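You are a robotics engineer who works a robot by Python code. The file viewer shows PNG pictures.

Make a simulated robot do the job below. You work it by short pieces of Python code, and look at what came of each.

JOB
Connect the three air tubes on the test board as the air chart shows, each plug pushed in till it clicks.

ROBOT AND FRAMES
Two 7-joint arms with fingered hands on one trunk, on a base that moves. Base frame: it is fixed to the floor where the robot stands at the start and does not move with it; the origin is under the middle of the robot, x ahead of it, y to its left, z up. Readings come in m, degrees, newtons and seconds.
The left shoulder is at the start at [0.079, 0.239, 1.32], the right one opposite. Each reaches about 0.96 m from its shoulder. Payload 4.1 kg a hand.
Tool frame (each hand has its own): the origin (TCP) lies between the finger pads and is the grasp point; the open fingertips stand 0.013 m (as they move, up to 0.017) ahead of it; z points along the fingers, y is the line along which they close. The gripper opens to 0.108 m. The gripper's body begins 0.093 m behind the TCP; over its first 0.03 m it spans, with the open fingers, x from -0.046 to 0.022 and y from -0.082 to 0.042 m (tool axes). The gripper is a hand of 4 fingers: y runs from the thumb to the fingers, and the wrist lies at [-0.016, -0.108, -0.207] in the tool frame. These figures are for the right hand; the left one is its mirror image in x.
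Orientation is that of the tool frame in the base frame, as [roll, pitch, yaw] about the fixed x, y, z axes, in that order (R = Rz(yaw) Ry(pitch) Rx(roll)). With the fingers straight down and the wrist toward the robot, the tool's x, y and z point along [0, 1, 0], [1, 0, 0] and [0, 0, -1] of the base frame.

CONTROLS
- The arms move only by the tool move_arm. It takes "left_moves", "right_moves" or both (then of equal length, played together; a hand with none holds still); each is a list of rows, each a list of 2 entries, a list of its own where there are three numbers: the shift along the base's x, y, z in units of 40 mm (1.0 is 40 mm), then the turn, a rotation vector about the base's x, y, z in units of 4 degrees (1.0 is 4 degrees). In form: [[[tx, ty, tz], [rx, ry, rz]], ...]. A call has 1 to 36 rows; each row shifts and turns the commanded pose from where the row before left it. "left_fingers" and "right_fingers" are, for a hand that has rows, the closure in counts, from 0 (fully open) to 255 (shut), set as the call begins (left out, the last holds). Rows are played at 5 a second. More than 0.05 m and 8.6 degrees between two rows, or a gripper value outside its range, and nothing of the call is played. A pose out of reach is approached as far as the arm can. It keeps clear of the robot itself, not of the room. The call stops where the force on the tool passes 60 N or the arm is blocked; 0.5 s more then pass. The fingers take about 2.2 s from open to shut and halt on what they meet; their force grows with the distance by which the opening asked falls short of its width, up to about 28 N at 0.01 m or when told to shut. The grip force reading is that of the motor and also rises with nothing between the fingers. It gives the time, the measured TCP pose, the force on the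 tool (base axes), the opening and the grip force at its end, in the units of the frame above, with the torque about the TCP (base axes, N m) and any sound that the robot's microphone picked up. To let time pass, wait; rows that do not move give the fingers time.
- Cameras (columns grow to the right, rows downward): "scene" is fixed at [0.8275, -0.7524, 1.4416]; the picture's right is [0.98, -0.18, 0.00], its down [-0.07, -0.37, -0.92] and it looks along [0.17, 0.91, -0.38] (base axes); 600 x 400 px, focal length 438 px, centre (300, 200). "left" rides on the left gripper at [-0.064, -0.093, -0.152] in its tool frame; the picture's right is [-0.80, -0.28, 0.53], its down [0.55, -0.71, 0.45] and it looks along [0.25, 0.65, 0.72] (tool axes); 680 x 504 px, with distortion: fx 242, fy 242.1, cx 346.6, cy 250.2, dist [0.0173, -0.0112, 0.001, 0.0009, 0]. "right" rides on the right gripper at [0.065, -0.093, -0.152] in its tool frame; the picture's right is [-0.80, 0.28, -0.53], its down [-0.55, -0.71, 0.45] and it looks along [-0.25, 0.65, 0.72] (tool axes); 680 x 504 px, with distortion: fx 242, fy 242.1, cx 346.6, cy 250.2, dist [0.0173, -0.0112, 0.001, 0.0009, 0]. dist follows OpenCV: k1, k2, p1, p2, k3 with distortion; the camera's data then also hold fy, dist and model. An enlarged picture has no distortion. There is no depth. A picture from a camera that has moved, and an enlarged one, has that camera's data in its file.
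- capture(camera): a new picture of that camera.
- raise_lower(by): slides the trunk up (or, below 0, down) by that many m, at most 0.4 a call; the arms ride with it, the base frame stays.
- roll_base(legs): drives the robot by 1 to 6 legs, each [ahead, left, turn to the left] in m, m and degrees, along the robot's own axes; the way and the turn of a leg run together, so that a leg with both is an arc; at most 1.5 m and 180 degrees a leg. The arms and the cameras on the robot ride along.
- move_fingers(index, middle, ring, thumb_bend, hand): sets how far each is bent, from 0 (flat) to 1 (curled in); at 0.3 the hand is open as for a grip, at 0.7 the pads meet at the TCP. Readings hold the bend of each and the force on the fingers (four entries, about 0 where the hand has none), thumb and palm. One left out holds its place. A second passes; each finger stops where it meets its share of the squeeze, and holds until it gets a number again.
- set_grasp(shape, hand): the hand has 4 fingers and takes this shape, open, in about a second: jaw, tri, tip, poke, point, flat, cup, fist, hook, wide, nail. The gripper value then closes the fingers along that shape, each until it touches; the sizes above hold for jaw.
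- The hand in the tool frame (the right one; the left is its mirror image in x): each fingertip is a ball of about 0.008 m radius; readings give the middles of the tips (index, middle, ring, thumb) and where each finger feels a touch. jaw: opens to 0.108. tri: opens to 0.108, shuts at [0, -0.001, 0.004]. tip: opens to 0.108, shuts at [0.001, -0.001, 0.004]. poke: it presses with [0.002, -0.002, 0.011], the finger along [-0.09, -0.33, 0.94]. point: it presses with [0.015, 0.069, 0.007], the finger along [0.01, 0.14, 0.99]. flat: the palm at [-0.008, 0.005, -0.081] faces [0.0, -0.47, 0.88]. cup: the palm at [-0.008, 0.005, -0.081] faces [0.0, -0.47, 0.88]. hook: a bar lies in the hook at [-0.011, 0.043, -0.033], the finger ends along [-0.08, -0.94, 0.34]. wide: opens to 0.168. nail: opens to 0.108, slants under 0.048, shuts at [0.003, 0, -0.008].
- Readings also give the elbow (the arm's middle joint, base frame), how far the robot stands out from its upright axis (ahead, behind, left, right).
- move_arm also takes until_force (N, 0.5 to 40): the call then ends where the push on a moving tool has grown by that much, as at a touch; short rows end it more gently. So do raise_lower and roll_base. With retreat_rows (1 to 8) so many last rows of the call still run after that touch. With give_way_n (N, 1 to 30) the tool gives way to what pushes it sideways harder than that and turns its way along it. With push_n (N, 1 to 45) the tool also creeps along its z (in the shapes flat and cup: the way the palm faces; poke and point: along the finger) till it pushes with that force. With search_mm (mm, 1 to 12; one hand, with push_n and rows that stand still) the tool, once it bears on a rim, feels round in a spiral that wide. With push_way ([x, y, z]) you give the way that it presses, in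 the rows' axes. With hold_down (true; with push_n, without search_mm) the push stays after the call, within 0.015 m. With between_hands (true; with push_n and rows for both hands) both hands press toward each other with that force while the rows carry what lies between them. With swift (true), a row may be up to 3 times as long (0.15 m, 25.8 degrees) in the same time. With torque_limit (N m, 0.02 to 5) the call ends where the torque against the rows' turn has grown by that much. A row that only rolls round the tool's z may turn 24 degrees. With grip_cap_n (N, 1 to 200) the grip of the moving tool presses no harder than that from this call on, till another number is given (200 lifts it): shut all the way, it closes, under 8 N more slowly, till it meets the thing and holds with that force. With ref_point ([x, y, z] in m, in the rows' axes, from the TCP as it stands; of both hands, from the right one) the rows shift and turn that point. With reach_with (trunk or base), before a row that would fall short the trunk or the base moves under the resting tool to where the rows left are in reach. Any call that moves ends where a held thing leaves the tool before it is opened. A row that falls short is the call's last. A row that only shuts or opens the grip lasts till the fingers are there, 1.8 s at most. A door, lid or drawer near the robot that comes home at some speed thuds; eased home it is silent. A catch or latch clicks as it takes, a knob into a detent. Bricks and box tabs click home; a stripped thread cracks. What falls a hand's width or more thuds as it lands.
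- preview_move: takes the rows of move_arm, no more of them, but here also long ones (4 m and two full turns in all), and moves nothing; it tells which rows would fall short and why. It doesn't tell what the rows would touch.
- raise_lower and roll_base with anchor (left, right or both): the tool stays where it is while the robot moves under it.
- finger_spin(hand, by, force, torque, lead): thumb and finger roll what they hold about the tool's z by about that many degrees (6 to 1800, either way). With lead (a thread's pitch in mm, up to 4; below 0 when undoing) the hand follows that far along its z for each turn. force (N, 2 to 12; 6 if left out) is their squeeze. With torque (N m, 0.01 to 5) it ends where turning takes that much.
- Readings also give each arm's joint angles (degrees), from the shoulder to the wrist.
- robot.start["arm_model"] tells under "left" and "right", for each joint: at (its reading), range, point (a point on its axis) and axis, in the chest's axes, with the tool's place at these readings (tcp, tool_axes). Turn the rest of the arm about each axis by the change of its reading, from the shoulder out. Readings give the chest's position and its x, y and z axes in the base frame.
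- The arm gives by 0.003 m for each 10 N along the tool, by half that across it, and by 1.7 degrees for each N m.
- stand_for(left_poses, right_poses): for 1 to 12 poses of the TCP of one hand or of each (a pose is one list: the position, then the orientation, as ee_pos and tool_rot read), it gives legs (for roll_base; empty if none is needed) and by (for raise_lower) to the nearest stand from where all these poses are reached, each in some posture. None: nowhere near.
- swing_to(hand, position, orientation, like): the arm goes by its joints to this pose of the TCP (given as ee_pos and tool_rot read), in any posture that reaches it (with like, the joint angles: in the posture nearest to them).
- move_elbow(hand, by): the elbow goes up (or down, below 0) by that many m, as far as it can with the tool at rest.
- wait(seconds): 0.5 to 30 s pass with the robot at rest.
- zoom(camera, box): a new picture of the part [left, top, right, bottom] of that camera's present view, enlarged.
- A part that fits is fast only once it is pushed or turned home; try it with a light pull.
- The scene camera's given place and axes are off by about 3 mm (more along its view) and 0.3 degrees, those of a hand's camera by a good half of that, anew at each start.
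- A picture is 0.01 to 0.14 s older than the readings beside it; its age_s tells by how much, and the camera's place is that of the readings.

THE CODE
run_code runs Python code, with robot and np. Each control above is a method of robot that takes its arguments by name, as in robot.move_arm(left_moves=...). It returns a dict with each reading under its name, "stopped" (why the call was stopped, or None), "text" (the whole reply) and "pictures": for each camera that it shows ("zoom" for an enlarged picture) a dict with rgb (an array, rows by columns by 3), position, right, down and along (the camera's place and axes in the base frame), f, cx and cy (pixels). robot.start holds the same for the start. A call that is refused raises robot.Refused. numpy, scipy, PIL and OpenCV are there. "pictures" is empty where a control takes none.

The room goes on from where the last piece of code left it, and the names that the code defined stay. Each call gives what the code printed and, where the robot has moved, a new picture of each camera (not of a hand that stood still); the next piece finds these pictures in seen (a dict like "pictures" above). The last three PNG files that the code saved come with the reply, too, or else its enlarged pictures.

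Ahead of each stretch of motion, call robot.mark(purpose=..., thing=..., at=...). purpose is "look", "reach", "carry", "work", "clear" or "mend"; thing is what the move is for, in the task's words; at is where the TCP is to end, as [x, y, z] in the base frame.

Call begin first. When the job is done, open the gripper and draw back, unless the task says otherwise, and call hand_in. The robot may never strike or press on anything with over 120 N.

Request:
begin()

```text
The code runs in /workdir/runs/start0.
t: 0.0
left_ee_pos: [0.5817, 0.3413, 1.102]
left_tool_rot: [-179.9, 0.0, 90.0]
left_wrist_force: [0.5, 0.3, 0.2]
left_ft_torque: [-0.02, 0.01, -0.03]
left_gripper_width: 0.1076
left_grip_force: 0.1
left_shape: jaw
left_bend: [0.3, 0.3, 0.3, 0.3]
left_finger forces: [0.0, 0.0, 0.1, 0.0, 0.1, 0.1]
left_fingertips: [[-0.0092, 0.061, 0.0033], [0.0104, 0.062, 0.0035], [0.028, 0.0626, 0.0], [0.0067, -0.0616, 0.0014]]
left_joint angles: [25.0, 55.1, -14.6, 130.0, 43.3, -94.1, 46.2]
left_elbow: [0.2366, 0.5371, 1.1327]
right_ee_pos: [0.5898, -0.1999, 1.0268]
right_tool_rot: [-180.0, 0.1, 90.0]
right_wrist_force: [-0.6, 0.0, 0.7]
right_ft_torque: [0.01, 0.0, -0.03]
right_gripper_width: 0.1076
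right_grip_force: 0.0
right_shape: jaw
right_bend: [0.3, 0.3, 0.3, 0.3]
right_finger forces: [0.0, 0.1, 0.1, 0.0, 0.0, 0.0]
right_fingertips: [[0.0086, 0.0607, 0.0041], [-0.0098, 0.062, 0.0043], [-0.0281, 0.0617, 0.0008], [-0.0075, -0.0606, 0.0024]]
right_joint angles: [43.1, 54.2, -36.5, 115.1, -137.9, 85.0, -126.1]
right_elbow: [0.3184, -0.5042, 1.1846]
trunk travel left (down, up): [-0.825, 0.115]
robot x, y, heading: [-0.0012, 0.003, 0.0]
stands out: [0.671, 0.289, 0.62, 0.588]
chest position: [0.0048, 0.0007, 1.3174]
chest axes: [[1.0, 0.0, -0.0037], [0.0, 1.0, -0.0003], [0.0037, 0.0003, 1.0]]
at 0 s; pictures: scene, right, left
```

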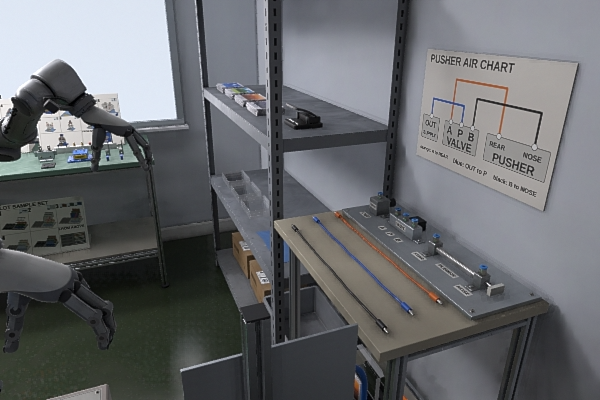

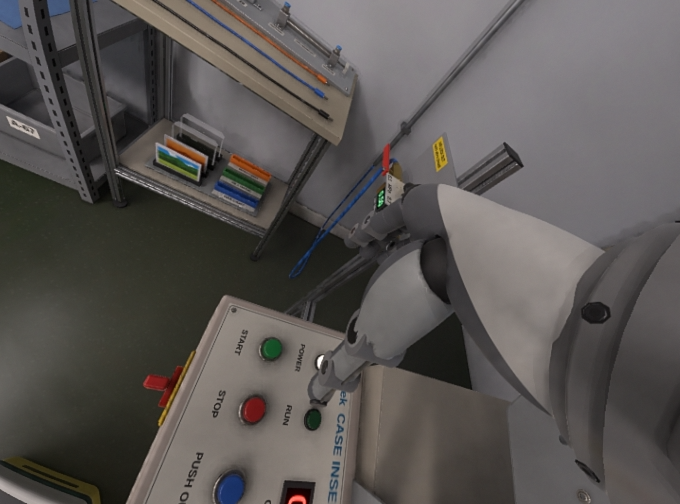

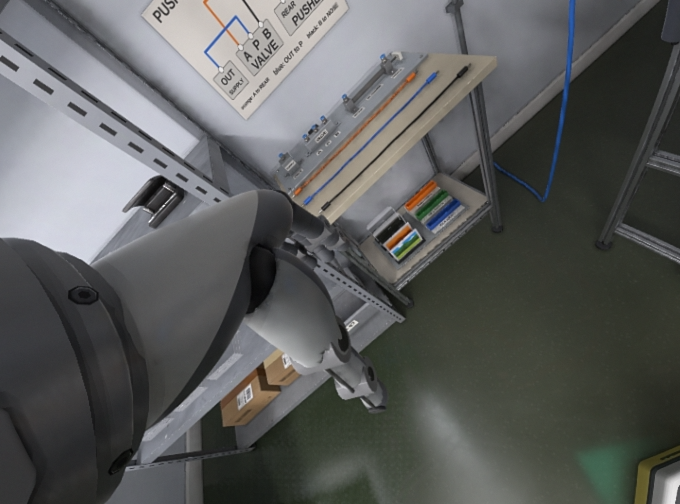

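```python
import cv2, json
from PIL import Image
print(robot.start.keys())
for k,v in robot.start['pictures'].items():
    print(k, {a:b for a,b in v.items() if a!='rgb'})
print(robot.start['arm_model'])
def save(p,name):
    Image.fromarray(p['rgb']).save(name)
z1=robot.zoom(camera='scene',box=[400,40,600,220])['pictures']['zoom']; save(z1,'z1.png')
z2=robot.zoom(camera='scene',box=[270,180,560,373])['pictures']['zoom']; save(z2,'z2.png')
print({a:b for a,b in z2.items() if a!='rgb'}, z2['rgb'].shape)
```

```text
dict_keys(['stopped', 'text', 't', 'left_ee_pos', 'left_tool_rot', 'left_wrist_force', 'left_ft_torque', 'left_gripper_width', 'left_grip_force', 'left_shape', 'left_bend', 'left_finger forces', 'left_fingertips', 'left_joint angles', 'left_elbow', 'right_ee_pos', 'right_tool_rot', 'right_wrist_force', 'right_ft_torque', 'right_gripper_width', 'right_grip_force', 'right_shape', 'right_bend', 'right_finger forces', 'right_fingertips', 'right_joint angles', 'right_elbow', 'trunk travel left (down, up)', 'robot x, y, heading', 'stands out', 'chest position', 'chest axes', 'pictures', 'arm_model'])
scene {'position': array([ 0.8275, -0.7524,  1.4416]), 'right': array([ 0.9834, -0.1816,  0.    ]), 'down': array([-0.0691, -0.3744, -0.9247]), 'along': array([ 0.1679,  0.9093, -0.3807]), 'f': 438.4, 'cx': 300.0, 'cy': 200.0, 'age_s': 0.023}
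right {'position': array([ 0.4974, -0.1363,  1.1779]), 'right': array([ 0.2829, -0.7979,  0.5323]), 'down': array([-0.7073, -0.5484, -0.4462]), 'along': array([ 0.6479, -0.2502, -0.7195]), 'f': 242.0, 'cx': 346.6, 'cy': 250.2, 'fy': 242.1, 'dist': array([ 0.0173, -0.0112,  0.001 ,  0.0009,  0.    ]), 'model': 'radial', 'age_s': 0.032}
left {'position': array([0.4897, 0.2767, 1.2542]), 'right': array([-0.2837, -0.7991, -0.53  ]), 'down': array([-0.7074,  0.5476, -0.4469]), 'along': array([ 0.6473,  0.2483, -0.7207]), 'f': 242.0, 'cx': 346.6, 'cy': 250.2, 'fy': 242.1, 'dist': array([ 0.0173, -0.0112,  0.001 ,  0.0009,  0.    ]), 'model': 'radial', 'age_s': 0.041}
{'left': {'at': [25.02, 55.06, -14.64, 129.98, 43.34, -94.1, 46.18], 'range': [[-66.0, 170.0], [-23.0, 147.0], [-147.0, 147.0], [2.0, 144.0], [-164.0, 164.0], [-115.0, 115.0], [-172.0, 172.0]], 'point': [[0.0652, 0.1652, 0.0006], [0.0743, 0.2382, 0.0026], [0.1129, 0.3299, -0.0549], [0.2326, 0.5353, -0.1827], [0.3132, 0.4731, -0.1404], [0.4641, 0.3566, -0.0051], [0.4975, 0.3567, -0.0489]], 'axis': [[0.0011, -0.9552, -0.2958], [0.9047, -0.1251, 0.4073], [-0.3357, -0.798, 0.5004], [0.0253, -0.5387, -0.8421], [-0.5058, 0.7197, -0.4756], [-0.5734, -0.6924, -0.4379], [-0.6066, -0.0004, 0.795]], 'slides': [False, False, False, False, False, False, False], 'tcp': [0.5736, 0.3405, -0.2114], 'tool_axes': [[-0.0003, 1.0, 0.0003], [1.0, 0.0002, 0.006], [0.006, 0.0003, -1.0]]}, 'right': {'at': [43.13, 54.16, -36.46, 115.11, -137.94, 84.96, -126.05], 'range': [[-66.0, 170.0], [-23.0, 147.0], [-147.0, 147.0], [2.0, 144.0], [-164.0, 164.0], [-115.0, 115.0], [-172.0, 172.0]], 'point': [[0.0652, -0.1661, 0.0005], [0.08, -0.2379, 0.0061], [0.1429, -0.3237, -0.0372], [0.3159, -0.5069, -0.134], [0.3975, -0.4359, -0.1127], [0.4724, -0.2169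, -0.0805], [0.5057, -0.2169, -0.1242]], 'axis': [[-0.0011, -0.9554, 0.2952], [-0.7274, -0.2018, -0.6559], [0.5476, -0.7468, -0.3775], [0.0996, -0.3897, 0.9155], [0.5199, 0.8049, 0.2861], [-0.6423, 0.5891, -0.4903], [0.6067, -0.0003, -0.795]], 'slides': [False, False, False, False, False, False, False], 'tcp': [0.5819, -0.2007, -0.2867], 'tool_axes': [[0.0008, 1.0, 0.0002], [1.0, -0.0008, 0.0061], [0.0061, 0.0002, -1.0]]}}
{'position': array([ 0.8275, -0.7524,  1.4416]), 'right': array([ 0.9834, -0.1816,  0.    ]), 'down': array([-0.0691, -0.3744, -0.9247]), 'along': array([ 0.1679,  0.9093, -0.3807]), 'f': 907.1, 'cx': 62.1, 'cy': 41.7, 'age_s': 0.023} (400, 600, 3)
at 0 s; pictures: z1.png, z2.png
```

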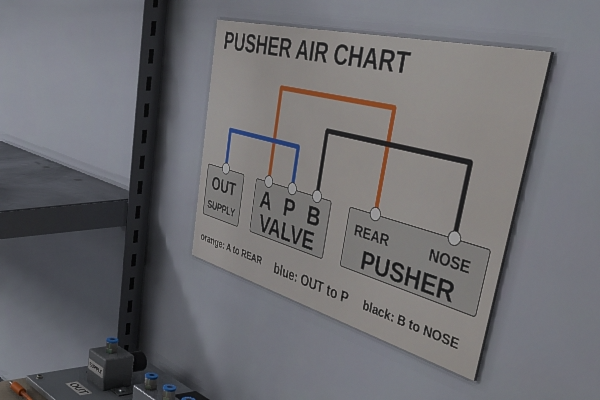

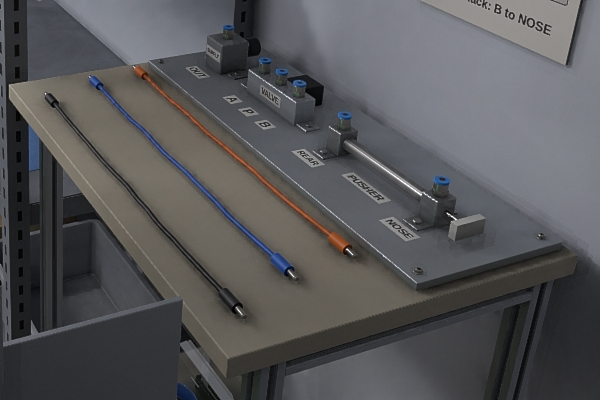

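```python
def Z(cam,box,name):
    p=robot.zoom(camera=cam,box=box)['pictures']['zoom']; save(p,name); return p
za=Z('scene',[360,180,450,240],'za.png')
zb=Z('scene',[420,225,510,285+20],'zb.png')
zc=Z('scene',[365,280,455,340],'zc.png')
for p in (za,zb,zc): print({a:b for a,b in p.items() if a in('f','cx','cy')}, p['rgb'].shape)
```

```text
{'f': 2922.9, 'cx': -400.0, 'cy': 133.3} (400, 600, 3)
{'f': 2192.2, 'cx': -525.0, 'cy': -125.0} (400, 600, 3)
{'f': 2922.9, 'cx': -433.3, 'cy': -533.3} (400, 600, 3)
at 0 s; pictures: za.png, zb.png, zc.png
```

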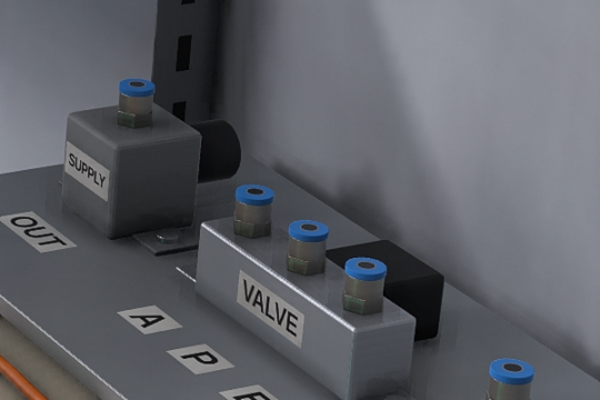

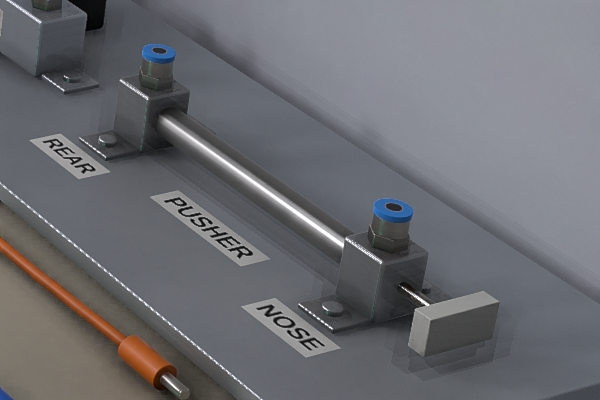

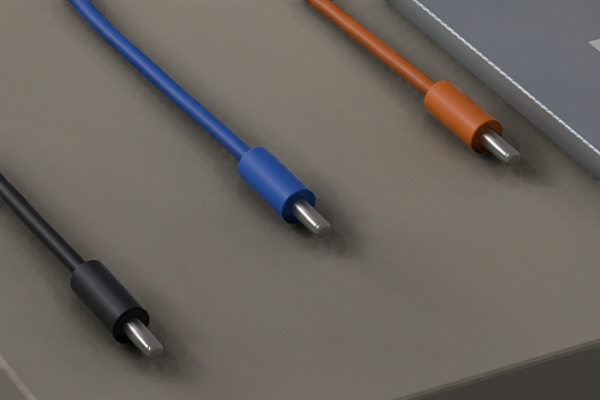

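```python
zl=Z('left',[270,30,510,230],'zl.png')
zr=Z('right',[190,0,400,155],'zr.png')
zd=Z('scene',[275,195,365,255],'zd.png')
for p in (zl,zr,zd): print({a:b for a,b in p.items() if a!='rgb'}, p['rgb'].shape)
```

```text
{'position': array([0.4897, 0.2767, 1.2542]), 'right': array([-0.2837, -0.7991, -0.53  ]), 'down': array([-0.7074,  0.5476, -0.4469]), 'along': array([ 0.6473,  0.2483, -0.7207]), 'f': 614.6, 'cx': 230.6, 'cy': 557.9, 'age_s': 0.041} (507, 680, 3)
{'position': array([ 0.4974, -0.1363,  1.1779]), 'right': array([ 0.2829, -0.7979,  0.5323]), 'down': array([-0.7073, -0.5484, -0.4462]), 'along': array([ 0.6479, -0.2502, -0.7195]), 'f': 781.4, 'cx': 508.1, 'cy': 812.0, 'age_s': 0.032} (507, 680, 3)
{'position': array([ 0.8275, -0.7524,  1.4416]), 'right': array([ 0.9834, -0.1816,  0.    ]), 'down': array([-0.0691, -0.3744, -0.9247]), 'along': array([ 0.1679,  0.9093, -0.3807]), 'f': 2922.9, 'cx': 166.7, 'cy': 33.3, 'age_s': 0.023} (400, 600, 3)
at 0 s; pictures: zl.png, zr.png, zd.png
```

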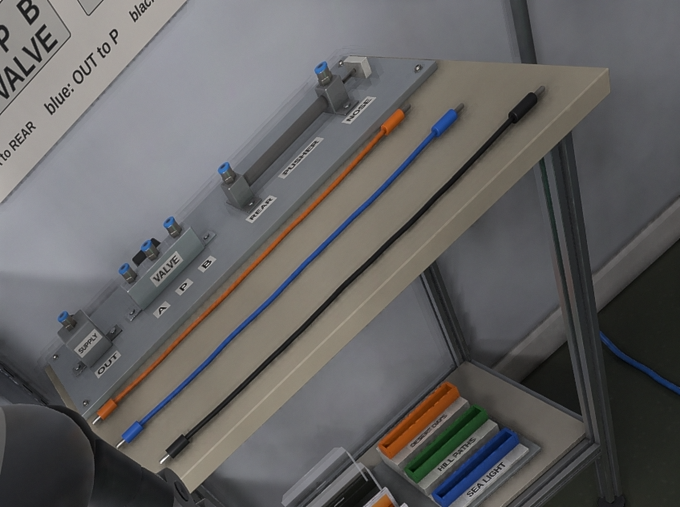

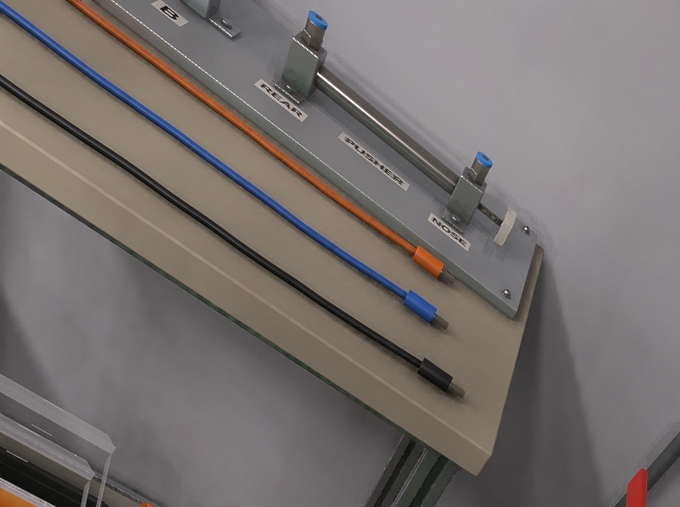

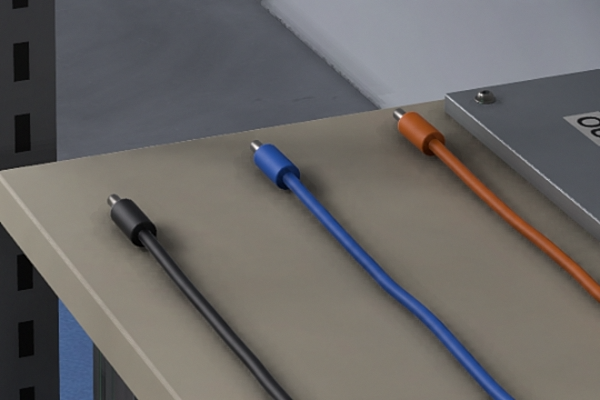

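```python
def ray(p,u,v):
    if 'dist' in p and p.get('dist') is not None:
        K=np.array([[p['f'],0,p['cx']],[0,p.get('fy',p['f']),p['cy']],[0,0,1]])
        xy=cv2.undistortPoints(np.array([[[u,v]]],float),K,np.array(p['dist'],float))[0,0]
    else:
        xy=[(u-p['cx'])/p['f'],(v-p['cy'])/p['f']]
    d=np.array(p['along'])+xy[0]*np.array(p['right'])+xy[1]*np.array(p['down'])
    return np.array(p['position'],float), d/np.linalg.norm(d)
def proj(p,X):
    d=np.array(X,float)-np.array(p['position'])
    x,y,z=d@np.array(p['right']),d@np.array(p['down']),d@np.array(p['along'])
    x/=z;y/=z
    if 'dist' in p and p.get('dist') is not None:
        k1,k2,p1,p2,k3=p['dist']; r2=x*x+y*y
        f=1+k1*r2+k2*r2*r2+k3*r2**3
        x,y=x*f+2*p1*x*y+p2*(r2+2*x*x), y*f+p1*(r2+2*y*y)+2*p2*x*y
    return np.array([p['cx']+p['f']*x,p['cy']+p.get('fy',p['f'])*y])
def tri(obs):
    A=np.zeros((3,3));b=np.zeros(3);rs=[]
    for p,u,v in obs:
        o,d=ray(p,u,v);M=np.eye(3)-np.outer(d,d);A+=M;b+=M@o;rs.append((o,M))
    X=np.linalg.solve(A,b)
    return X,[round(float(np.linalg.norm(M@(X-o)))*1000,1) for o,M in rs]
def onz(p,u,v,z):
    o,d=ray(p,u,v);return o+d*(z-o[2])/d[2]
np.set_printoptions(precision=4,suppress=True,linewidth=150)
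pts={
'OUT':[(za,137,85),(zl,63,317)],
'A':[(za,254,191),(zl,124,269)],
'P':[(za,308,228),(zl,147,245)],
'B':[(za,366,265),(zl,169,221)],
'REAR':[(zb,158,51),(zl,224,168),(zr,317,18)],
'NOSE':[(zb,393,207),(zl,321,68),(zr,484,158)],
'orR':[(zc,463,116),(zl,393,121),(zr,428,262)],
'blR':[(zc,277,185),(zl,444,123),(zr,421,306)],
'bkR':[(zc,110,301),(zl,523,108),(zr,435,375)],
'orL':[(zd,421,134),(zl,108,409)],
'blL':[(zd,276,165),(zl,132,432)],
'bkL':[(zd,133,221),(zl,178,446)],
'tblFR':[(z2,227,358),(zl,609,68),(zr,491,455)],
'tblFL':[(z2,9,85),(zl,175,478)],
'boardFR':[(z2,417,283),(zl,436,60),(zr,514,314)],
}
for k,o in pts.items(): print(k,*tri(o))
```

```text
OUT [1.3175 0.4851 0.9259] [2.9, 2.9]
A [1.3369 0.384  0.9124] [2.8, 2.8]
P [1.3447 0.3412 0.9126] [2.5, 2.5]
B [1.3534 0.3002 0.9132] [2.1, 2.1]
REAR [1.3725 0.2038 0.9102] [2.3, 2.4, 1.3]
NOSE [1.4064 0.0371 0.9098] [2.0, 2.3, 1.1]
orR [1.2813 0.0172 0.8551] [0.8, 0.7, 0.8]
blR [ 1.2036 -0.0075  0.855 ] [0.7, 1.4, 1.5]
bkR [ 1.1284 -0.0539  0.8549] [0.7, 1.1, 1.0]
orL [1.1824 0.4947 0.8554] [2.0, 2.0]
blL [1.1053 0.4712 0.8563] [1.8, 1.8]
bkL [1.0281 0.423  0.8569] [1.9, 1.9]
tblFR [ 1.0996 -0.1241  0.8484] [0.6, 0.9, 1.1]
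tblFL [0.9654 0.4325 0.8785] [5.4, 5.4]
boardFR [ 1.3241 -0.0657  0.8566] [2.1, 0.6, 2.3]
at 0 s; pictures: none, as the robot has not moved
```

```python
S0=robot.start['pictures']['scene'];R0=robot.start['pictures']['right'];L0=robot.start['pictures']['left']
z3=Z('scene',[0,200,400,400],'z3.png')
z4=Z('scene',[180,0,450,260],'z4.png')
z5=Z('right',[0,0,680,504],'z5.png')
for p in (z3,z4,z5): print({a:b for a,b in p.items() if a in('f','cx','cy')}, p['rgb'].shape)
```

```text
{'f': 657.6, 'cx': 450.0, 'cy': 100.0} (400, 600, 3)
{'f': 674.5, 'cx': 276.9, 'cy': 307.7} (400, 600, 3)
{'f': 216.1, 'cx': 355.4, 'cy': 253.9} (507, 680, 3)
at 0 s; pictures: z3.png, z4.png, z5.png
```

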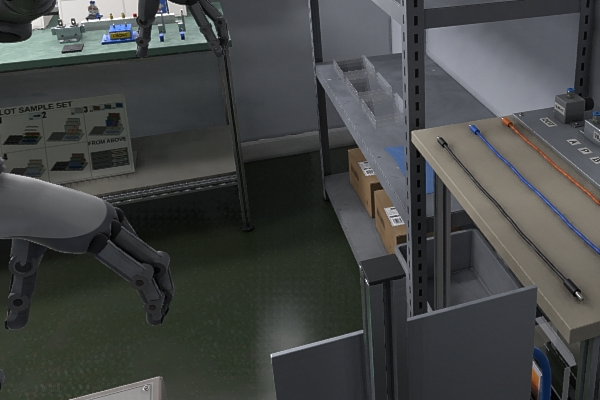

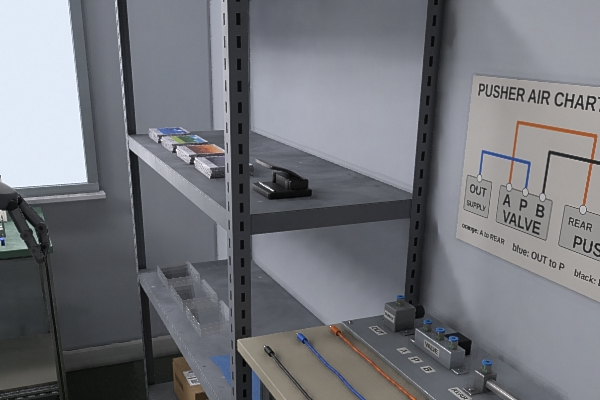

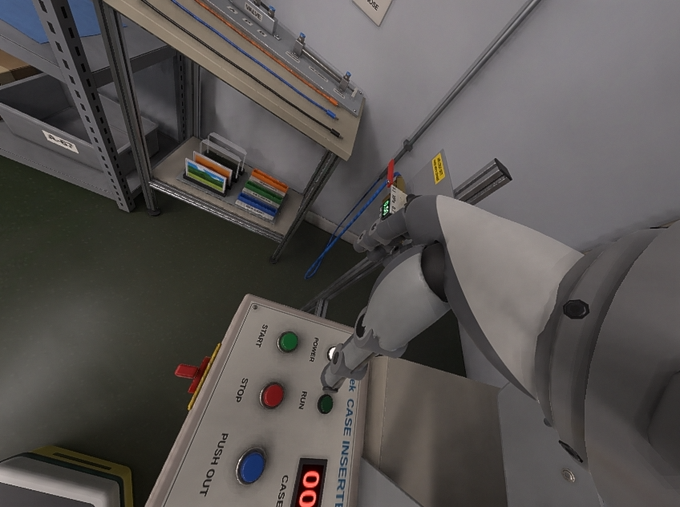

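```python
nT=np.array([0.981,0.195,0]);nT/=np.linalg.norm(nT);vT=np.array([-nT[1],nT[0],0])
def nv(X): return np.array([X@nT,X@vT,X[2]])
for k,o in {'box':[(R0,222,297),(z3,161,376)],'post':[(R0,512,155),(z3,383,268)],'panel':[(R0,446,133),(z3,536,288)]}.items():
    X,e=tri(o);print(k,X,e,nv(X))
for k,(p,u,v) in {'rackfoot':(R0,90,201),'legL':(R0,120,205),'legR':(R0,258,260),'legR_l':(L0,497,231),'rackfoot_l':(L0,403,320),'legL_l':(L0,408,303),'basecorner':(R0,98,488),'basecorner2':(R0,15,458),'baseL':(L0,637,465),'baseL2':(L0,678,447)}.items():
    X=onz(p,u,v,0.0);print(k,X,nv(X), onz(p,u,v,0.15))
for k,(p,u,v) in {'tblFL':(z2,9,85),'tblL2':(zd,440,101),'tblBR':(z2,578,255),'tblFR':(z2,227,358)}.items():
    X=onz(p,u,v,0.847);print(k,X,nv(X))
zl2=Z('left',[0,0,340,300],'zl2.png')
print({a:b for a,b in zl2.items() if a in('f','cx','cy')})
```

```text
box [ 0.6055 -0.1207  0.8584] [0.7, 0.7] [ 0.5703 -0.2364  0.8584]
post [ 0.8533 -0.3196  1.1199] [0.8, 0.8] [ 0.7746 -0.4798  1.1199]
panel [ 0.9964 -0.2772  1.0481] [0.2, 0.2] [ 0.9233 -0.4662  1.0481]
rackfoot [0.9842 0.5615 0.    ] [1.0748 0.3589 0.    ] [0.9222 0.4727 0.15  ]
legL [1.034  0.4842 0.    ] [1.1085 0.2733 0.    ] [0.9657 0.4051 0.15  ]
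legR [ 1.1494 -0.1117  0.    ] [ 1.1056 -0.3336  0.    ] [ 1.0664 -0.1148  0.15  ]
legR_l [ 1.1439 -0.0806  0.    ] [ 1.1063 -0.3021  0.    ] [ 1.0657 -0.0379  0.15  ]
rackfoot_l [0.9776 0.5606 0.    ] [1.0682 0.3592 0.    ] [0.9193 0.5266 0.15  ]
legL_l [1.0454 0.4944 0.    ] [1.1217 0.2811 0.    ] [0.9789 0.4684 0.15  ]
basecorner [ 0.2583 -0.111   0.    ] [ 0.2317 -0.1592  0.    ] [ 0.2887 -0.1142  0.15  ]
basecorner2 [0.2534 0.1166 0.    ] [0.2712 0.0649 0.    ] [0.2845 0.0844 0.15  ]
baseL [0.2531 0.1123 0.    ] [0.2701 0.0608 0.    ] [0.2814 0.132  0.15  ]
baseL2 [ 0.2557 -0.0098  0.    ] [ 0.2489 -0.0594  0.    ] [0.2837 0.0245 0.15  ]
tblFL [0.9773 0.5101 0.847 ] [1.058  0.3098 0.847 ]
tblL2 [1.2094 0.5542 0.847 ] [1.2942 0.3078 0.847 ]
tblBR [ 1.5342 -0.0387  0.847 ] [ 1.4973 -0.337   0.847 ]
tblFR [ 1.1003 -0.1218  0.847 ] [ 1.0554 -0.334   0.847 ]
{'f': 366.6, 'cx': 604.8, 'cy': 430.8}
at 0 s; pictures: zl2.png
```

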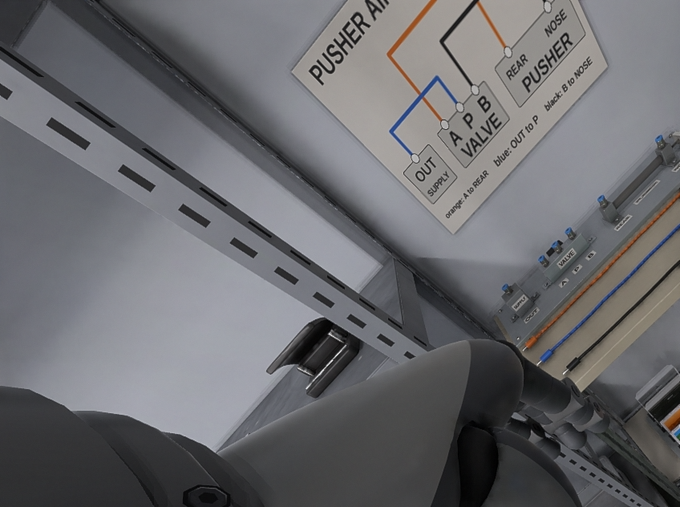

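```python
z6=Z('right',[0,250,380,504],'z6.png')
z7=Z('left',[440,0,680,504],'z7.png')
z8=Z('scene',[0,320,200,400],'z8.png')
for p in (z6,z7,z8): print({a:b for a,b in p.items() if a in('f','cx','cy')}, p['rgb'].shape)
```

```text
{'f': 389.3, 'cx': 626.3, 'cy': 27.9} (507, 680, 3)
{'f': 226.3, 'cx': 306.5, 'cy': 253.1} (507, 680, 3)
{'f': 1315.3, 'cx': 900.0, 'cy': -200.0} (400, 600, 3)
at 0 s; pictures: z6.png, z7.png, z8.png
```

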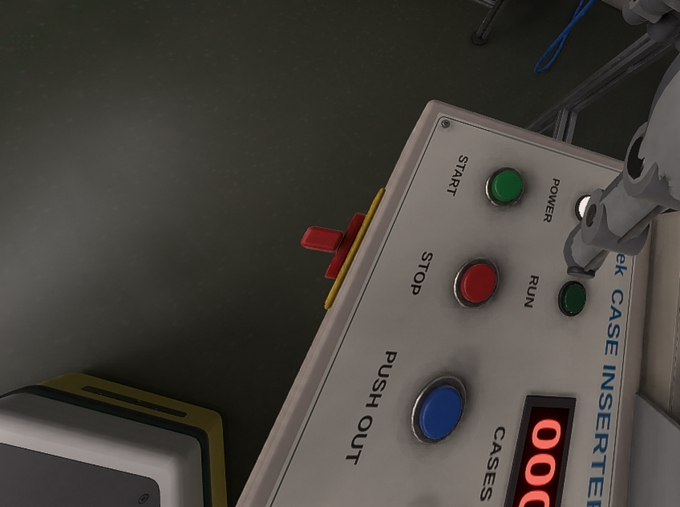

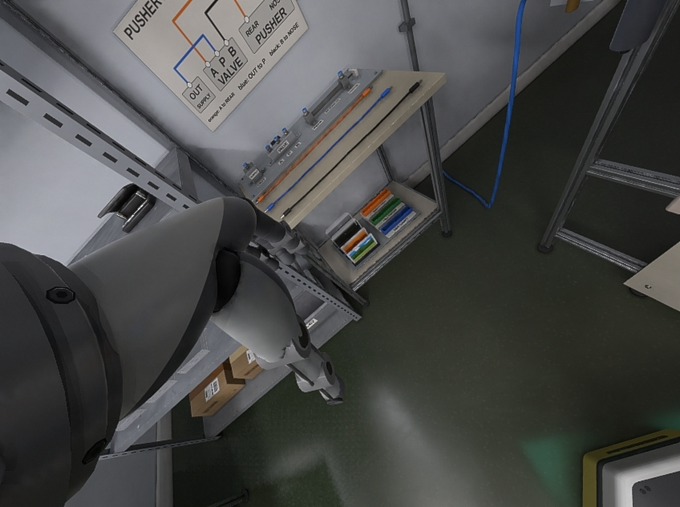

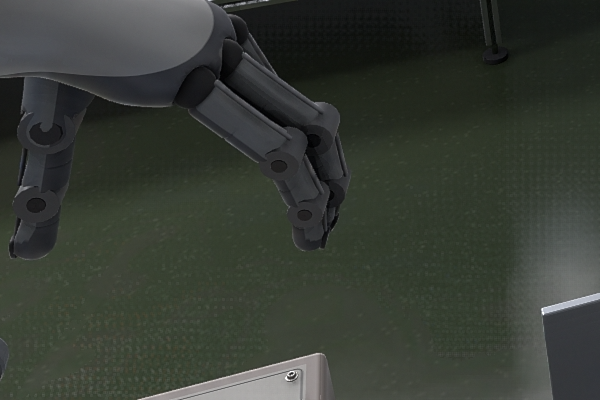

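```python
for k,(p,u,v,zs) in {'boxc':(z6,430,101,[0.858]),'boxe':(z6,238,505,[0.858]),'plate1':(z6,381,189,[0.84,0.82,0.8]),'plate2':(z6,328,307,[0.84,0.82,0.8]),'handle':(z6,302,240,[0.82,0.78,0.74,0.7]),
 'cab':(z7,624,283,[0,0.03,0.1,0.3,0.6]),'cabe':(z7,679,313,[0,0.03,0.1,0.3,0.6]),'cabv':(z7,679,243,[0,0.03,0.1,0.3,0.6]),'foot':(z7,545,248,[0]),'foot2':(z7,637,293,[0]),
 'b1':(z6,70,373,[0.05,0.1,0.15]),'b2':(z6,220,413,[0.05,0.1,0.15]),'b3':(z6,226,505,[0.05,0.1,0.15]),'b4':(z7,584,453,[0.05,0.1,0.15]),'b5':(z7,583,505,[0.05,0.1,0.15]),'b6':(z7,672,431,[0.05,0.1,0.15])}.items():
    for z in zs:
        X=onz(p,u,v,z);print(k,X,nv(X))
```

```text
boxc [ 0.6086 -0.1216  0.858 ] [ 0.5732 -0.2379  0.858 ]
boxe [ 0.4082 -0.1588  0.858 ] [ 0.3694 -0.2353  0.858 ]
plate1 [ 0.5456 -0.1293  0.84  ] [ 0.51   -0.2332  0.84  ]
plate1 [ 0.5485 -0.1289  0.82  ] [ 0.5128 -0.2334  0.82  ]
plate1 [ 0.5513 -0.1285  0.8   ] [ 0.5157 -0.2335  0.8   ]
plate2 [ 0.4797 -0.1438  0.84  ] [ 0.4424 -0.2345  0.84  ]
plate2 [ 0.4786 -0.1442  0.82  ] [ 0.4413 -0.2348  0.82  ]
plate2 [ 0.4776 -0.1446  0.8   ] [ 0.4402 -0.235   0.8   ]
handle [ 0.5042 -0.1068  0.82  ] [ 0.4737 -0.2031  0.82  ]
handle [ 0.505  -0.1036  0.78  ] [ 0.4751 -0.2     0.78  ]
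handle [ 0.5058 -0.1003  0.74  ] [ 0.4765 -0.1969  0.74  ]
handle [ 0.5065 -0.097   0.7   ] [ 0.4779 -0.1939  0.7   ]
cab [ 0.618  -0.3824  0.    ] [ 0.5316 -0.4955  0.    ]
cab [ 0.6149 -0.3666  0.03  ] [ 0.5316 -0.4794  0.03  ]
cab [ 0.6077 -0.3298  0.1   ] [ 0.5318 -0.442   0.1   ]
cab [ 0.5873 -0.2247  0.3   ] [ 0.5322 -0.3349  0.3   ]
cab [ 0.5566 -0.0671  0.6   ] [ 0.5329 -0.1743  0.6   ]
cabe [ 0.4846 -0.3991  0.    ] [ 0.3975 -0.4859  0.    ]
cabe [ 0.4847 -0.3829  0.03  ] [ 0.4008 -0.4701  0.03  ]
cabe [ 0.485  -0.3452  0.1   ] [ 0.4084 -0.4331  0.1   ]
cabe [ 0.4858 -0.2374  0.3   ] [ 0.4302 -0.3276  0.3   ]
cabe [ 0.4871 -0.0758  0.6   ] [ 0.4629 -0.1693  0.6   ]
cabv [ 0.6586 -0.5935 -0.    ] [ 0.5303 -0.7105 -0.    ]
cabv [ 0.6546 -0.5727  0.03  ] [ 0.5304 -0.6893  0.03  ]
cabv [ 0.6452 -0.5241  0.1   ] [ 0.5306 -0.6398  0.1   ]
cabv [ 0.6182 -0.3853  0.3   ] [ 0.5312 -0.4985  0.3   ]
cabv [ 0.5778 -0.1772  0.6   ] [ 0.5322 -0.2865  0.6   ]
foot [ 0.8496 -0.3224  0.    ] [ 0.7705 -0.4818  0.    ]
foot2 [ 0.576  -0.3786  0.    ] [ 0.4911 -0.4837  0.    ]
b1 [0.2669 0.1065 0.05  ] [0.2825 0.0525 0.05  ]
b1 [0.2771 0.0958 0.1   ] [0.2905 0.0399 0.1   ]
b1 [0.2873 0.085  0.15  ] [0.2984 0.0274 0.15  ]
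b2 [ 0.2694 -0.11    0.05  ] [ 0.2428 -0.1604  0.05  ]
b2 [ 0.2795 -0.1111  0.1   ] [ 0.2524 -0.1635  0.1   ]
b2 [ 0.2896 -0.1123  0.15  ] [ 0.2621 -0.1666  0.15  ]
b3 [ 0.1804 -0.1996  0.05  ] [ 0.138 -0.231  0.05 ]
b3 [ 0.1944 -0.1968  0.1   ] [ 0.1523 -0.2309  0.1   ]
b3 [ 0.2085 -0.194   0.15  ] [ 0.1666 -0.2309  0.15  ]
b4 [0.2677 0.1076 0.05  ] [0.2835 0.0534 0.05  ]
b4 [0.2769 0.1146 0.1   ] [0.2939 0.0585 0.1   ]
b4 [0.2861 0.1217 0.15  ] [0.3044 0.0635 0.15  ]
b5 [0.1755 0.2002 0.05  ] [0.2112 0.1621 0.05  ]
b5 [0.1886 0.2034 0.1   ] [0.2246 0.1627 0.1   ]
b5 [0.2016 0.2066 0.15  ] [0.238  0.1633 0.15  ]
b6 [ 0.2605 -0.1054  0.05  ] [ 0.2349 -0.1542  0.05  ]
b6 [ 0.27   -0.0896  0.1   ] [ 0.2473 -0.1405  0.1   ]
b6 [ 0.2795 -0.0737  0.15  ] [ 0.2598 -0.1268  0.15  ]
at 0 s; pictures: none, as the robot has not moved
```

```python
from scipy.spatial.transform import Rotation as Rot
r=robot.preview_move(left_moves=[[[3,0,0],[0,0,0]],[[0,0,-2],[-10,0,0]]])
print(r)
print([m for m in dir(robot) if not m.startswith('_')])
```

```text
{'stopped': None, 'text': 'every row is in reach\nleft fingertips at the last pose, as now bent (base frame): [[0.761, 0.331, 1.025], [0.762, 0.346, 1.013], [0.762, 0.362, 1.005], [0.639, 0.345, 1.017]]', 'every row is in reach': '', 'left fingertips at the last pose, as now bent (base frame)': [[0.761, 0.331, 1.025], [0.762, 0.346, 1.013], [0.762, 0.362, 1.005], [0.639, 0.345, 1.017]], 'pictures': {}}
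['Refused', 'start']
at 0 s; pictures: scene
```

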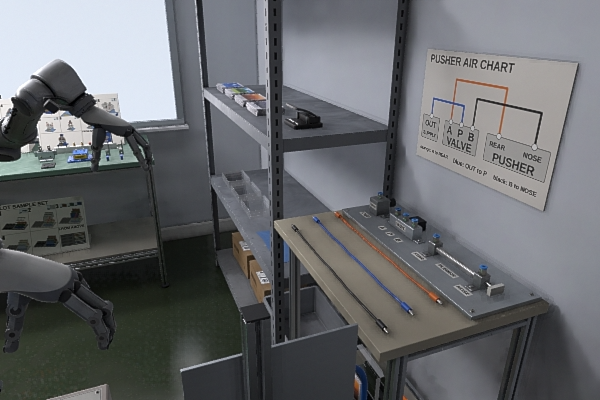

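```python
from scipy.optimize import least_squares
AM=robot.start['arm_model']
def fk(h,q):
    m=AM[h];R=np.eye(3);t=np.zeros(3);P=[];A=[]
    for i in range(7):
        p=np.array(m['point'][i]);a=np.array(m['axis'][i]);a=a/np.linalg.norm(a)
        P.append(R@p+t);A.append(R@a)
        th=np.radians(q[i]-m['at'][i]);K=np.array([[0,-a[2],a[1]],[a[2],0,-a[0]],[-a[1],a[0],0]])
        Ri=np.eye(3)+np.sin(th)*K+(1-np.cos(th))*K@K
        t=R@(p-Ri@p)+t;R=R@Ri
    return R@np.array(m['tcp'])+t, R@np.array(m['tool_axes']).T, np.array(P),np.array(A)
def jac(h,q):
    x,R,P,A=fk(h,q)
    return x,R,P,np.vstack([np.cross(A,x-P).T,A.T])
def ik(h,x,R,q0,it=60,qref=None,k=0.0):
    q=np.array(q0,float);rg=np.array(AM[h]['range'])
    for i in range(it):
        xx,RR,P,J=jac(h,q)
        e=np.r_[x-xx,0.3*Rot.from_matrix(R@RR.T).as_rotvec()];J=J.copy();J[3:]*=0.3
        Jp=J.T@np.linalg.inv(J@J.T+1e-5*np.eye(6))
        dq=Jp@e
        if qref is not None and i<it-8: dq+=k*(np.eye(7)-Jp@J)@np.radians(qref-q)
        s=np.abs(dq).max()
        if s>0.3:dq*=0.3/s
        q=np.clip(q+np.degrees(dq),rg[:,0],rg[:,1])
        if np.linalg.norm(e)<1e-5 and qref is None:break
    xx,RR,P,_=fk(h,q)
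    return q,np.linalg.norm(x-xx)+0.3*np.linalg.norm(Rot.from_matrix(R@RR.T).as_rotvec()),P
# table frame (n,v,z)
def Rpick(): return np.array([[0,1,0],[1,0,0],[0,0,-1.]]).T
def Rins(h,psi,tilt=0):
    s=1 if h=='right' else -1
    z=np.array([np.cos(np.radians(psi)),s*np.sin(np.radians(psi)),0]);x=np.array([0,0,s*1.]);y=np.cross(z,x)
    R=np.array([x,y,z]).T
    return R@Rot.from_euler('y',-s*tilt,degrees=True).as_matrix()
rng=np.random.default_rng(0)
def sols(h,X,R,stand,N=60):
    c=np.array([stand[0],stand[1],1.317+stand[2]]);out=[];rg=np.array(AM[h]['range'])
    for i in range(N):
        q,e,P=ik(h,np.array(X)-c,R,rng.uniform(rg[:,0],rg[:,1]))
        if e<1e-3: out.append((q,P+c))
    return out
st=(0.55,0.0,0.0)
for h,X,R in [('left',(1.178,0.247,0.86),Rpick()),('right',(1.178,-0.242,0.86),Rpick()),('left',(1.387,0.219,0.93),Rins('left',15)),('right',(1.387,0.07,0.93),Rins('right',40))]:
    ss=sols(h,X,R,st,50);ss.sort(key=lambda s:(s[0][5]>0,s[1][3][1]))
    print(h,X,len(ss))
    for q,P in ss[::2]: print('  ',np.round(q),np.round(P[3],2),np.round(P[5],2))
```

```text
left (1.178, 0.247, 0.86) 23
   [ 98. -13. 147.  92. -37. -45. -97.] [0.98 0.05 1.31] [1.07 0.26 1.07]
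   [ 24. -20.  24.  97. -15. -75. -18.] [0.78 0.11 0.99] [1.07 0.26 1.07]
   [ 16.  20. -21. 101.   8. -75.  29.] [0.76 0.35 0.98] [1.07 0.26 1.07]
   [  85.   50. -138.  101.    5.  -37.  137.] [0.97 0.43 1.34] [1.07 0.26 1.07]
   [  79.   53. -129.  102.    9.  -40.  127.] [0.95 0.46 1.32] [1.07 0.26 1.07]
   [  60.   58. -100.  104.   17.  -48.  101.] [0.9  0.5  1.24] [1.07 0.26 1.07]
   [ 56.  58. -95. 104.  17. -50.  97.] [0.89 0.5  1.23] [1.07 0.26 1.07]
   [  97.   35. -143.   95. -158.   31.  -40.] [1.01 0.32 1.39] [1.07 0.26 1.07]
   [  94.   40. -136.   94. -152.   32.  -54.] [1.   0.36 1.38] [1.07 0.26 1.07]
   [  17.   24.   -5.   96. -161.   73. -168.] [0.76 0.38 0.99] [1.07 0.26 1.07]
   [  89.   46. -128.   94. -148.   34.  -66.] [0.99 0.39 1.36] [1.07 0.26 1.07]
   [  36.   51.  -46.   94. -146.   59. -131.] [0.84 0.5  1.13] [1.07 0.26 1.07]
right (1.178, -0.242, 0.86) 18
   [ 47.  56. -82. 105.  19. -55.  87.] [ 0.87 -0.51  1.19] [ 1.07 -0.26  1.07]
   [ 35.  50. -64. 104.  19. -61.  72.] [ 0.83 -0.5   1.12] [ 1.07 -0.26  1.07]
   [  77.   54. -126.  103.   11.  -41.  124.] [ 0.95 -0.46  1.31] [ 1.07 -0.26  1.07]
   [ 15.  15. -17. 100.   5. -76.  24.] [ 0.75 -0.32  0.97] [ 1.07 -0.26  1.07]
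   [ 16.  -2.  -0.  99.  -4. -77.   4.] [ 0.75 -0.22  0.96] [ 1.07 -0.26  1.07]
   [ 26. -23.  29.  96. -17. -74. -22.] [ 0.79 -0.09  1.  ] [ 1.07 -0.26  1.07]
   [  38.   51.  -49.   94. -146.   59. -129.] [ 0.85 -0.5   1.14] [ 1.07 -0.26  1.07]
   [  77.   53. -108.   93. -143.   40.  -87.] [ 0.95 -0.45  1.32] [ 1.07 -0.26  1.07]
   [  16.   20.   -2.   96. -164.   74. -172.] [ 0.76 -0.36  0.98] [ 1.07 -0.26  1.07]
left (1.387, 0.219, 0.93) 33
   [ 77. -12. 147.  64.  59. -54. -72.] [0.96 0.1  1.19] [1.16 0.17 0.91]
   [  32.   -8.   32.   47. -164.  -21. -125.] [0.84 0.18 1.  ] [1.16 0.17 0.91]
   [  32.   -8.   32.   47. -164.  -21. -125.] [0.84 0.18 1.  ] [1.16 0.17 0.91]
   [  31.   -3.   17.   43. -140.  -27. -136.] [0.84 0.21 1.  ] [1.16 0.17 0.91]
   [  33.    9.  -22.   39.  -94.  -43. -145.] [0.86 0.27 1.02] [1.16 0.17 0.91]
   [  71.   19. -147.   54.   11.  -75. -107.] [0.99 0.27 1.19] [1.16 0.17 0.91]
   [  61.   24. -119.   49.  -12.  -73. -122.] [0.96 0.31 1.14] [1.16 0.17 0.91]
   [ 56. -23.  83.  43. -44.  28.  72.] [0.9  0.08 1.1 ] [1.16 0.17 0.91]
   [ 69. -18. 129.  39. -87.  43.  80.] [0.94 0.08 1.14] [1.16 0.17 0.91]
   [ 45. -22.  55.  50.  -6.  19.  53.] [0.87 0.09 1.06] [1.16 0.17 0.91]
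   [ 38. -19.  38.  59.  32.  14.  27.] [0.85 0.1  1.03] [1.16 0.17 0.91]
   [  76.   11. -139.   48. -164.   72.   60.] [1.   0.21 1.21] [1.16 0.17 0.91]
   [  76.   11. -139.   48. -164.   72.   60.] [1.   0.21 1.21] [1.16 0.17 0.91]
   [ 30.   8. -14.  65. 107.  40.  -2.] [0.84 0.26 1.  ] [1.16 0.17 0.91]
   [ 39.  21. -44.  63. 127.  58.  11.] [0.89 0.33 1.05] [1.16 0.17 0.91]
   [ 44.  24. -57.  62. 135.  64.  17.] [0.91 0.34 1.08] [1.16 0.17 0.91]
   [ 47.  25. -62.  61. 138.  66.  19.] [0.92 0.34 1.09] [1.16 0.17 0.91]
right (1.387, 0.07, 0.93) 23
   [  64.   -4. -147.   20.   -1.  -52. -111.] [ 0.94 -0.14  1.11] [1.16 0.02 0.91]
   [  49.  -11.   12.   13. -164.  -34. -114.] [ 0.91 -0.13  1.08] [1.16 0.02 0.91]
   [  49.  -11.   12.   13. -164.  -34. -114.] [ 0.91 -0.13  1.08] [1.16 0.02 0.91]
   [  55.   -9.  -15.    2. -136.  -40. -112.] [ 0.93 -0.12  1.11] [1.16 0.02 0.91]
   [  46.  -17.   36.   26.  163.  -27. -105.] [ 0.88 -0.11  1.06] [1.16 0.02 0.91]
   [ 73. -20. 145.  37.  54. -49. -86.] [ 0.93 -0.06  1.16] [1.16 0.02 0.91]
   [ 73. -20. 145.  37.  54. -49. -86.] [ 0.93 -0.06  1.16] [1.16 0.02 0.91]
   [ 72. -21. 140.  38.  58. -47. -84.] [ 0.93 -0.06  1.15] [1.16 0.02 0.91]
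   [ 49.  -3. -46.  40. 110.  41.  20.] [ 0.91 -0.16  1.07] [1.16 0.02 0.91]
   [ 66.  -3. -99.  30. 153.  54.  42.] [ 0.95 -0.12  1.14] [1.16 0.02 0.91]
   [ 61. -21.  71.   8. -30.  38.  57.] [ 0.92 -0.07  1.13] [1.16 0.02 0.91]
   [ 59. -22.  61.  12. -21.  35.  57.] [ 0.91 -0.07  1.12] [1.16 0.02 0.91]
at 0 s; pictures: none, as the robot has not moved
```

```python
def bearing(p,u,v):
    o,d=ray(p,u,v);return nv(o)[:2],nv(d)[:2]/np.linalg.norm(d[:2])
def isect(a,b):
    t=np.linalg.solve(np.array([a[1],-b[1]]).T,b[0]-a[0]);return a[0]+t[0]*a[1]
sc={'sL':(z4,223,100),'sM':(z4,228,100),'sR':(z4,249,100)}
lf={'lTop':(zl2,5,22),'lMid':(zl2,5,56),'lBot':(zl2,5,105)}
for a in sc:
    for b in lf: print(a,b,isect(bearing(*sc[a]),bearing(*lf[b])))
def onv(p,u,v,vv):
    o,d=ray(p,u,v);o=nv(o);d=nv(d);return o+d*(vv-o[1])/d[1]
for k,(u,v) in {'shelf top front':(252,214),'shelf bot front':(252,234),'top rear':(411,200),'rear post':(411,180),'rear post2':(424,180)}.items(): print(k,onv(z4,u,v,0.35))
ze=Z('scene',[395,296,422,322],'ze.png')
zf=Z('scene',[470,258,500,288],'zf.png')
zg=Z('scene',[0,50,170,180],'zg.png')
for p in (ze,zf,zg): print({a:b for a,b in p.items() if a in('f','cx','cy')}, p['rgb'].shape)
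```

```text
sL lTop [1.0433 0.3142]
sL lMid [1.0501 0.3361]
sL lBot [1.061 0.371]
sM lTop [1.0537 0.317 ]
sM lMid [1.0608 0.3394]
sM lBot [1.0722 0.3752]
sR lTop [1.0983 0.3292]
sR lMid [1.1069 0.3537]
sR lBot [1.1208 0.3932]
shelf top front [1.1083 0.35   1.0998]
shelf bot front [1.1077 0.35   1.0583]
top rear [1.4797 0.35   1.0958]
rear post [1.4758 0.35   1.1403]
rear post2 [1.509  0.35   1.1377]
{'f': 6745.1, 'cx': -1369.2, 'cy': -1476.9} (400, 600, 3)
{'f': 5845.8, 'cx': -2166.7, 'cy': -773.3} (400, 600, 3)
{'f': 1349.0, 'cx': 923.1, 'cy': 461.5} (400, 600, 3)
at 0 s; pictures: ze.png, zf.png, zg.png
```

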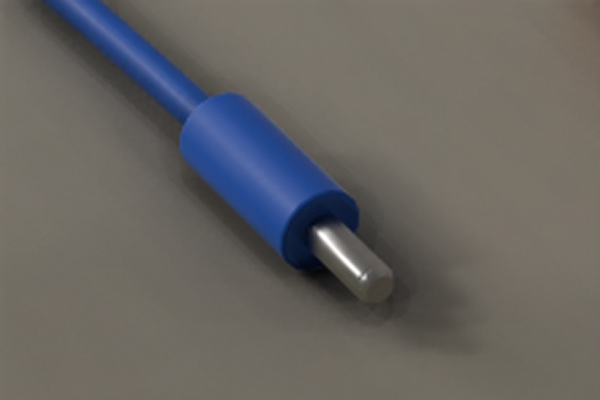

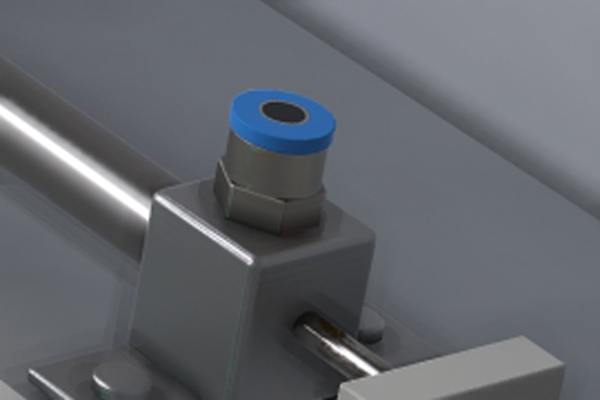

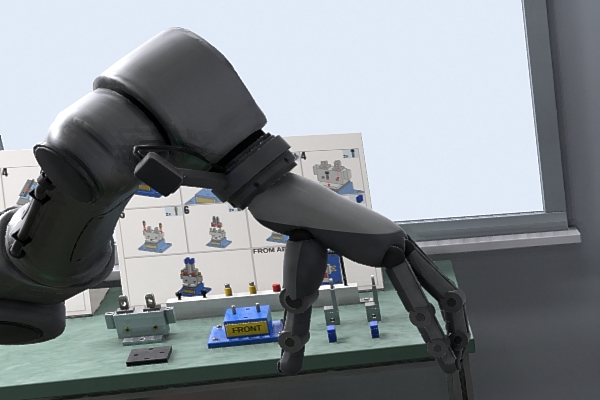

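```python
def T2B(X): X=np.array(X,float);return X[0]*nT+X[1]*vT+np.array([0,0,X[2]])
RT=np.array([nT,vT,[0,0,1.]]).T
def circ(c,a,r,N=48):
    a=np.array(a,float);a/=np.linalg.norm(a);u=np.cross(a,[0.3,0.5,0.81]);u/=np.linalg.norm(u);w=np.cross(a,u)
    t=np.linspace(0,2*np.pi,N,endpoint=False)
    return np.array(c)+r*(np.outer(np.cos(t),u)+np.outer(np.sin(t),w))
def projN(p,X):
    d=np.array(X,float)-np.array(p['position']);z=d@np.array(p['along'])
    assert p.get('dist') is None
    return np.c_[p['cx']+p['f']*(d@np.array(p['right']))/z,p['cy']+p['f']*(d@np.array(p['down']))/z]
def hull(p,c0,c1,r):
    a=np.array(c1)-np.array(c0)
    P=projN(p,np.vstack([circ(c0,a,r),circ(c1,a,r)]))
    return cv2.convexHull(P.astype(np.float32))[:,0]
def drawpoly(img,P,col): cv2.polylines(img,[np.round(np.array(P)*16).astype(np.int32)],True,col,1,cv2.LINE_AA,4)
def sd(H,pt): return cv2.pointPolygonTest(H.reshape(-1,1,2),(float(pt[0]),float(pt[1])),True)
# blue right plug, by outline points
zb_=0.855
c_f=onz(ze,321,229,zb_); c_r=onz(ze,218,130,zb_); c_t=onz(ze,376,284,zb_)
print(nv(c_f),nv(c_r),nv(c_t),np.linalg.norm(c_f-c_r),np.linalg.norm(c_f-c_t))
img=ze['rgb'].copy()
a=(c_f-c_r)
for r_,col in ((0.006,(255,255,0)),(0.007,(255,0,0))):
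    drawpoly(img,projN(ze,circ(c_f,a,r_)),col);drawpoly(img,projN(ze,circ(c_r,a,r_)),col)
drawpoly(img,hull(ze,c_f,c_t,0.003),(0,255,0))
Image.fromarray(img).save('o1.png')
img=zf['rgb'].copy();c=onz(zf,284,112,0.9098);print(nv(c))
for r_ in (0.0035,0.004,0.009): drawpoly(img,projN(zf,circ(c,[0,0,1],r_)),(255,255,0))
for dz in (0.01,0.02): drawpoly(img,projN(zf,circ(c-[0,0,dz],[0,0,1],0.009)),(255,0,0))
Image.fromarray(img).save('o2.png')
```

```text
[ 1.1796 -0.2531  0.855 ] [ 1.1794 -0.228   0.855 ] [ 1.1794 -0.2665  0.855 ] 0.025173241166780384 0.013396322686592316
[ 1.3902 -0.235   0.9098]
at 0 s; pictures: o1.png, o2.png
```

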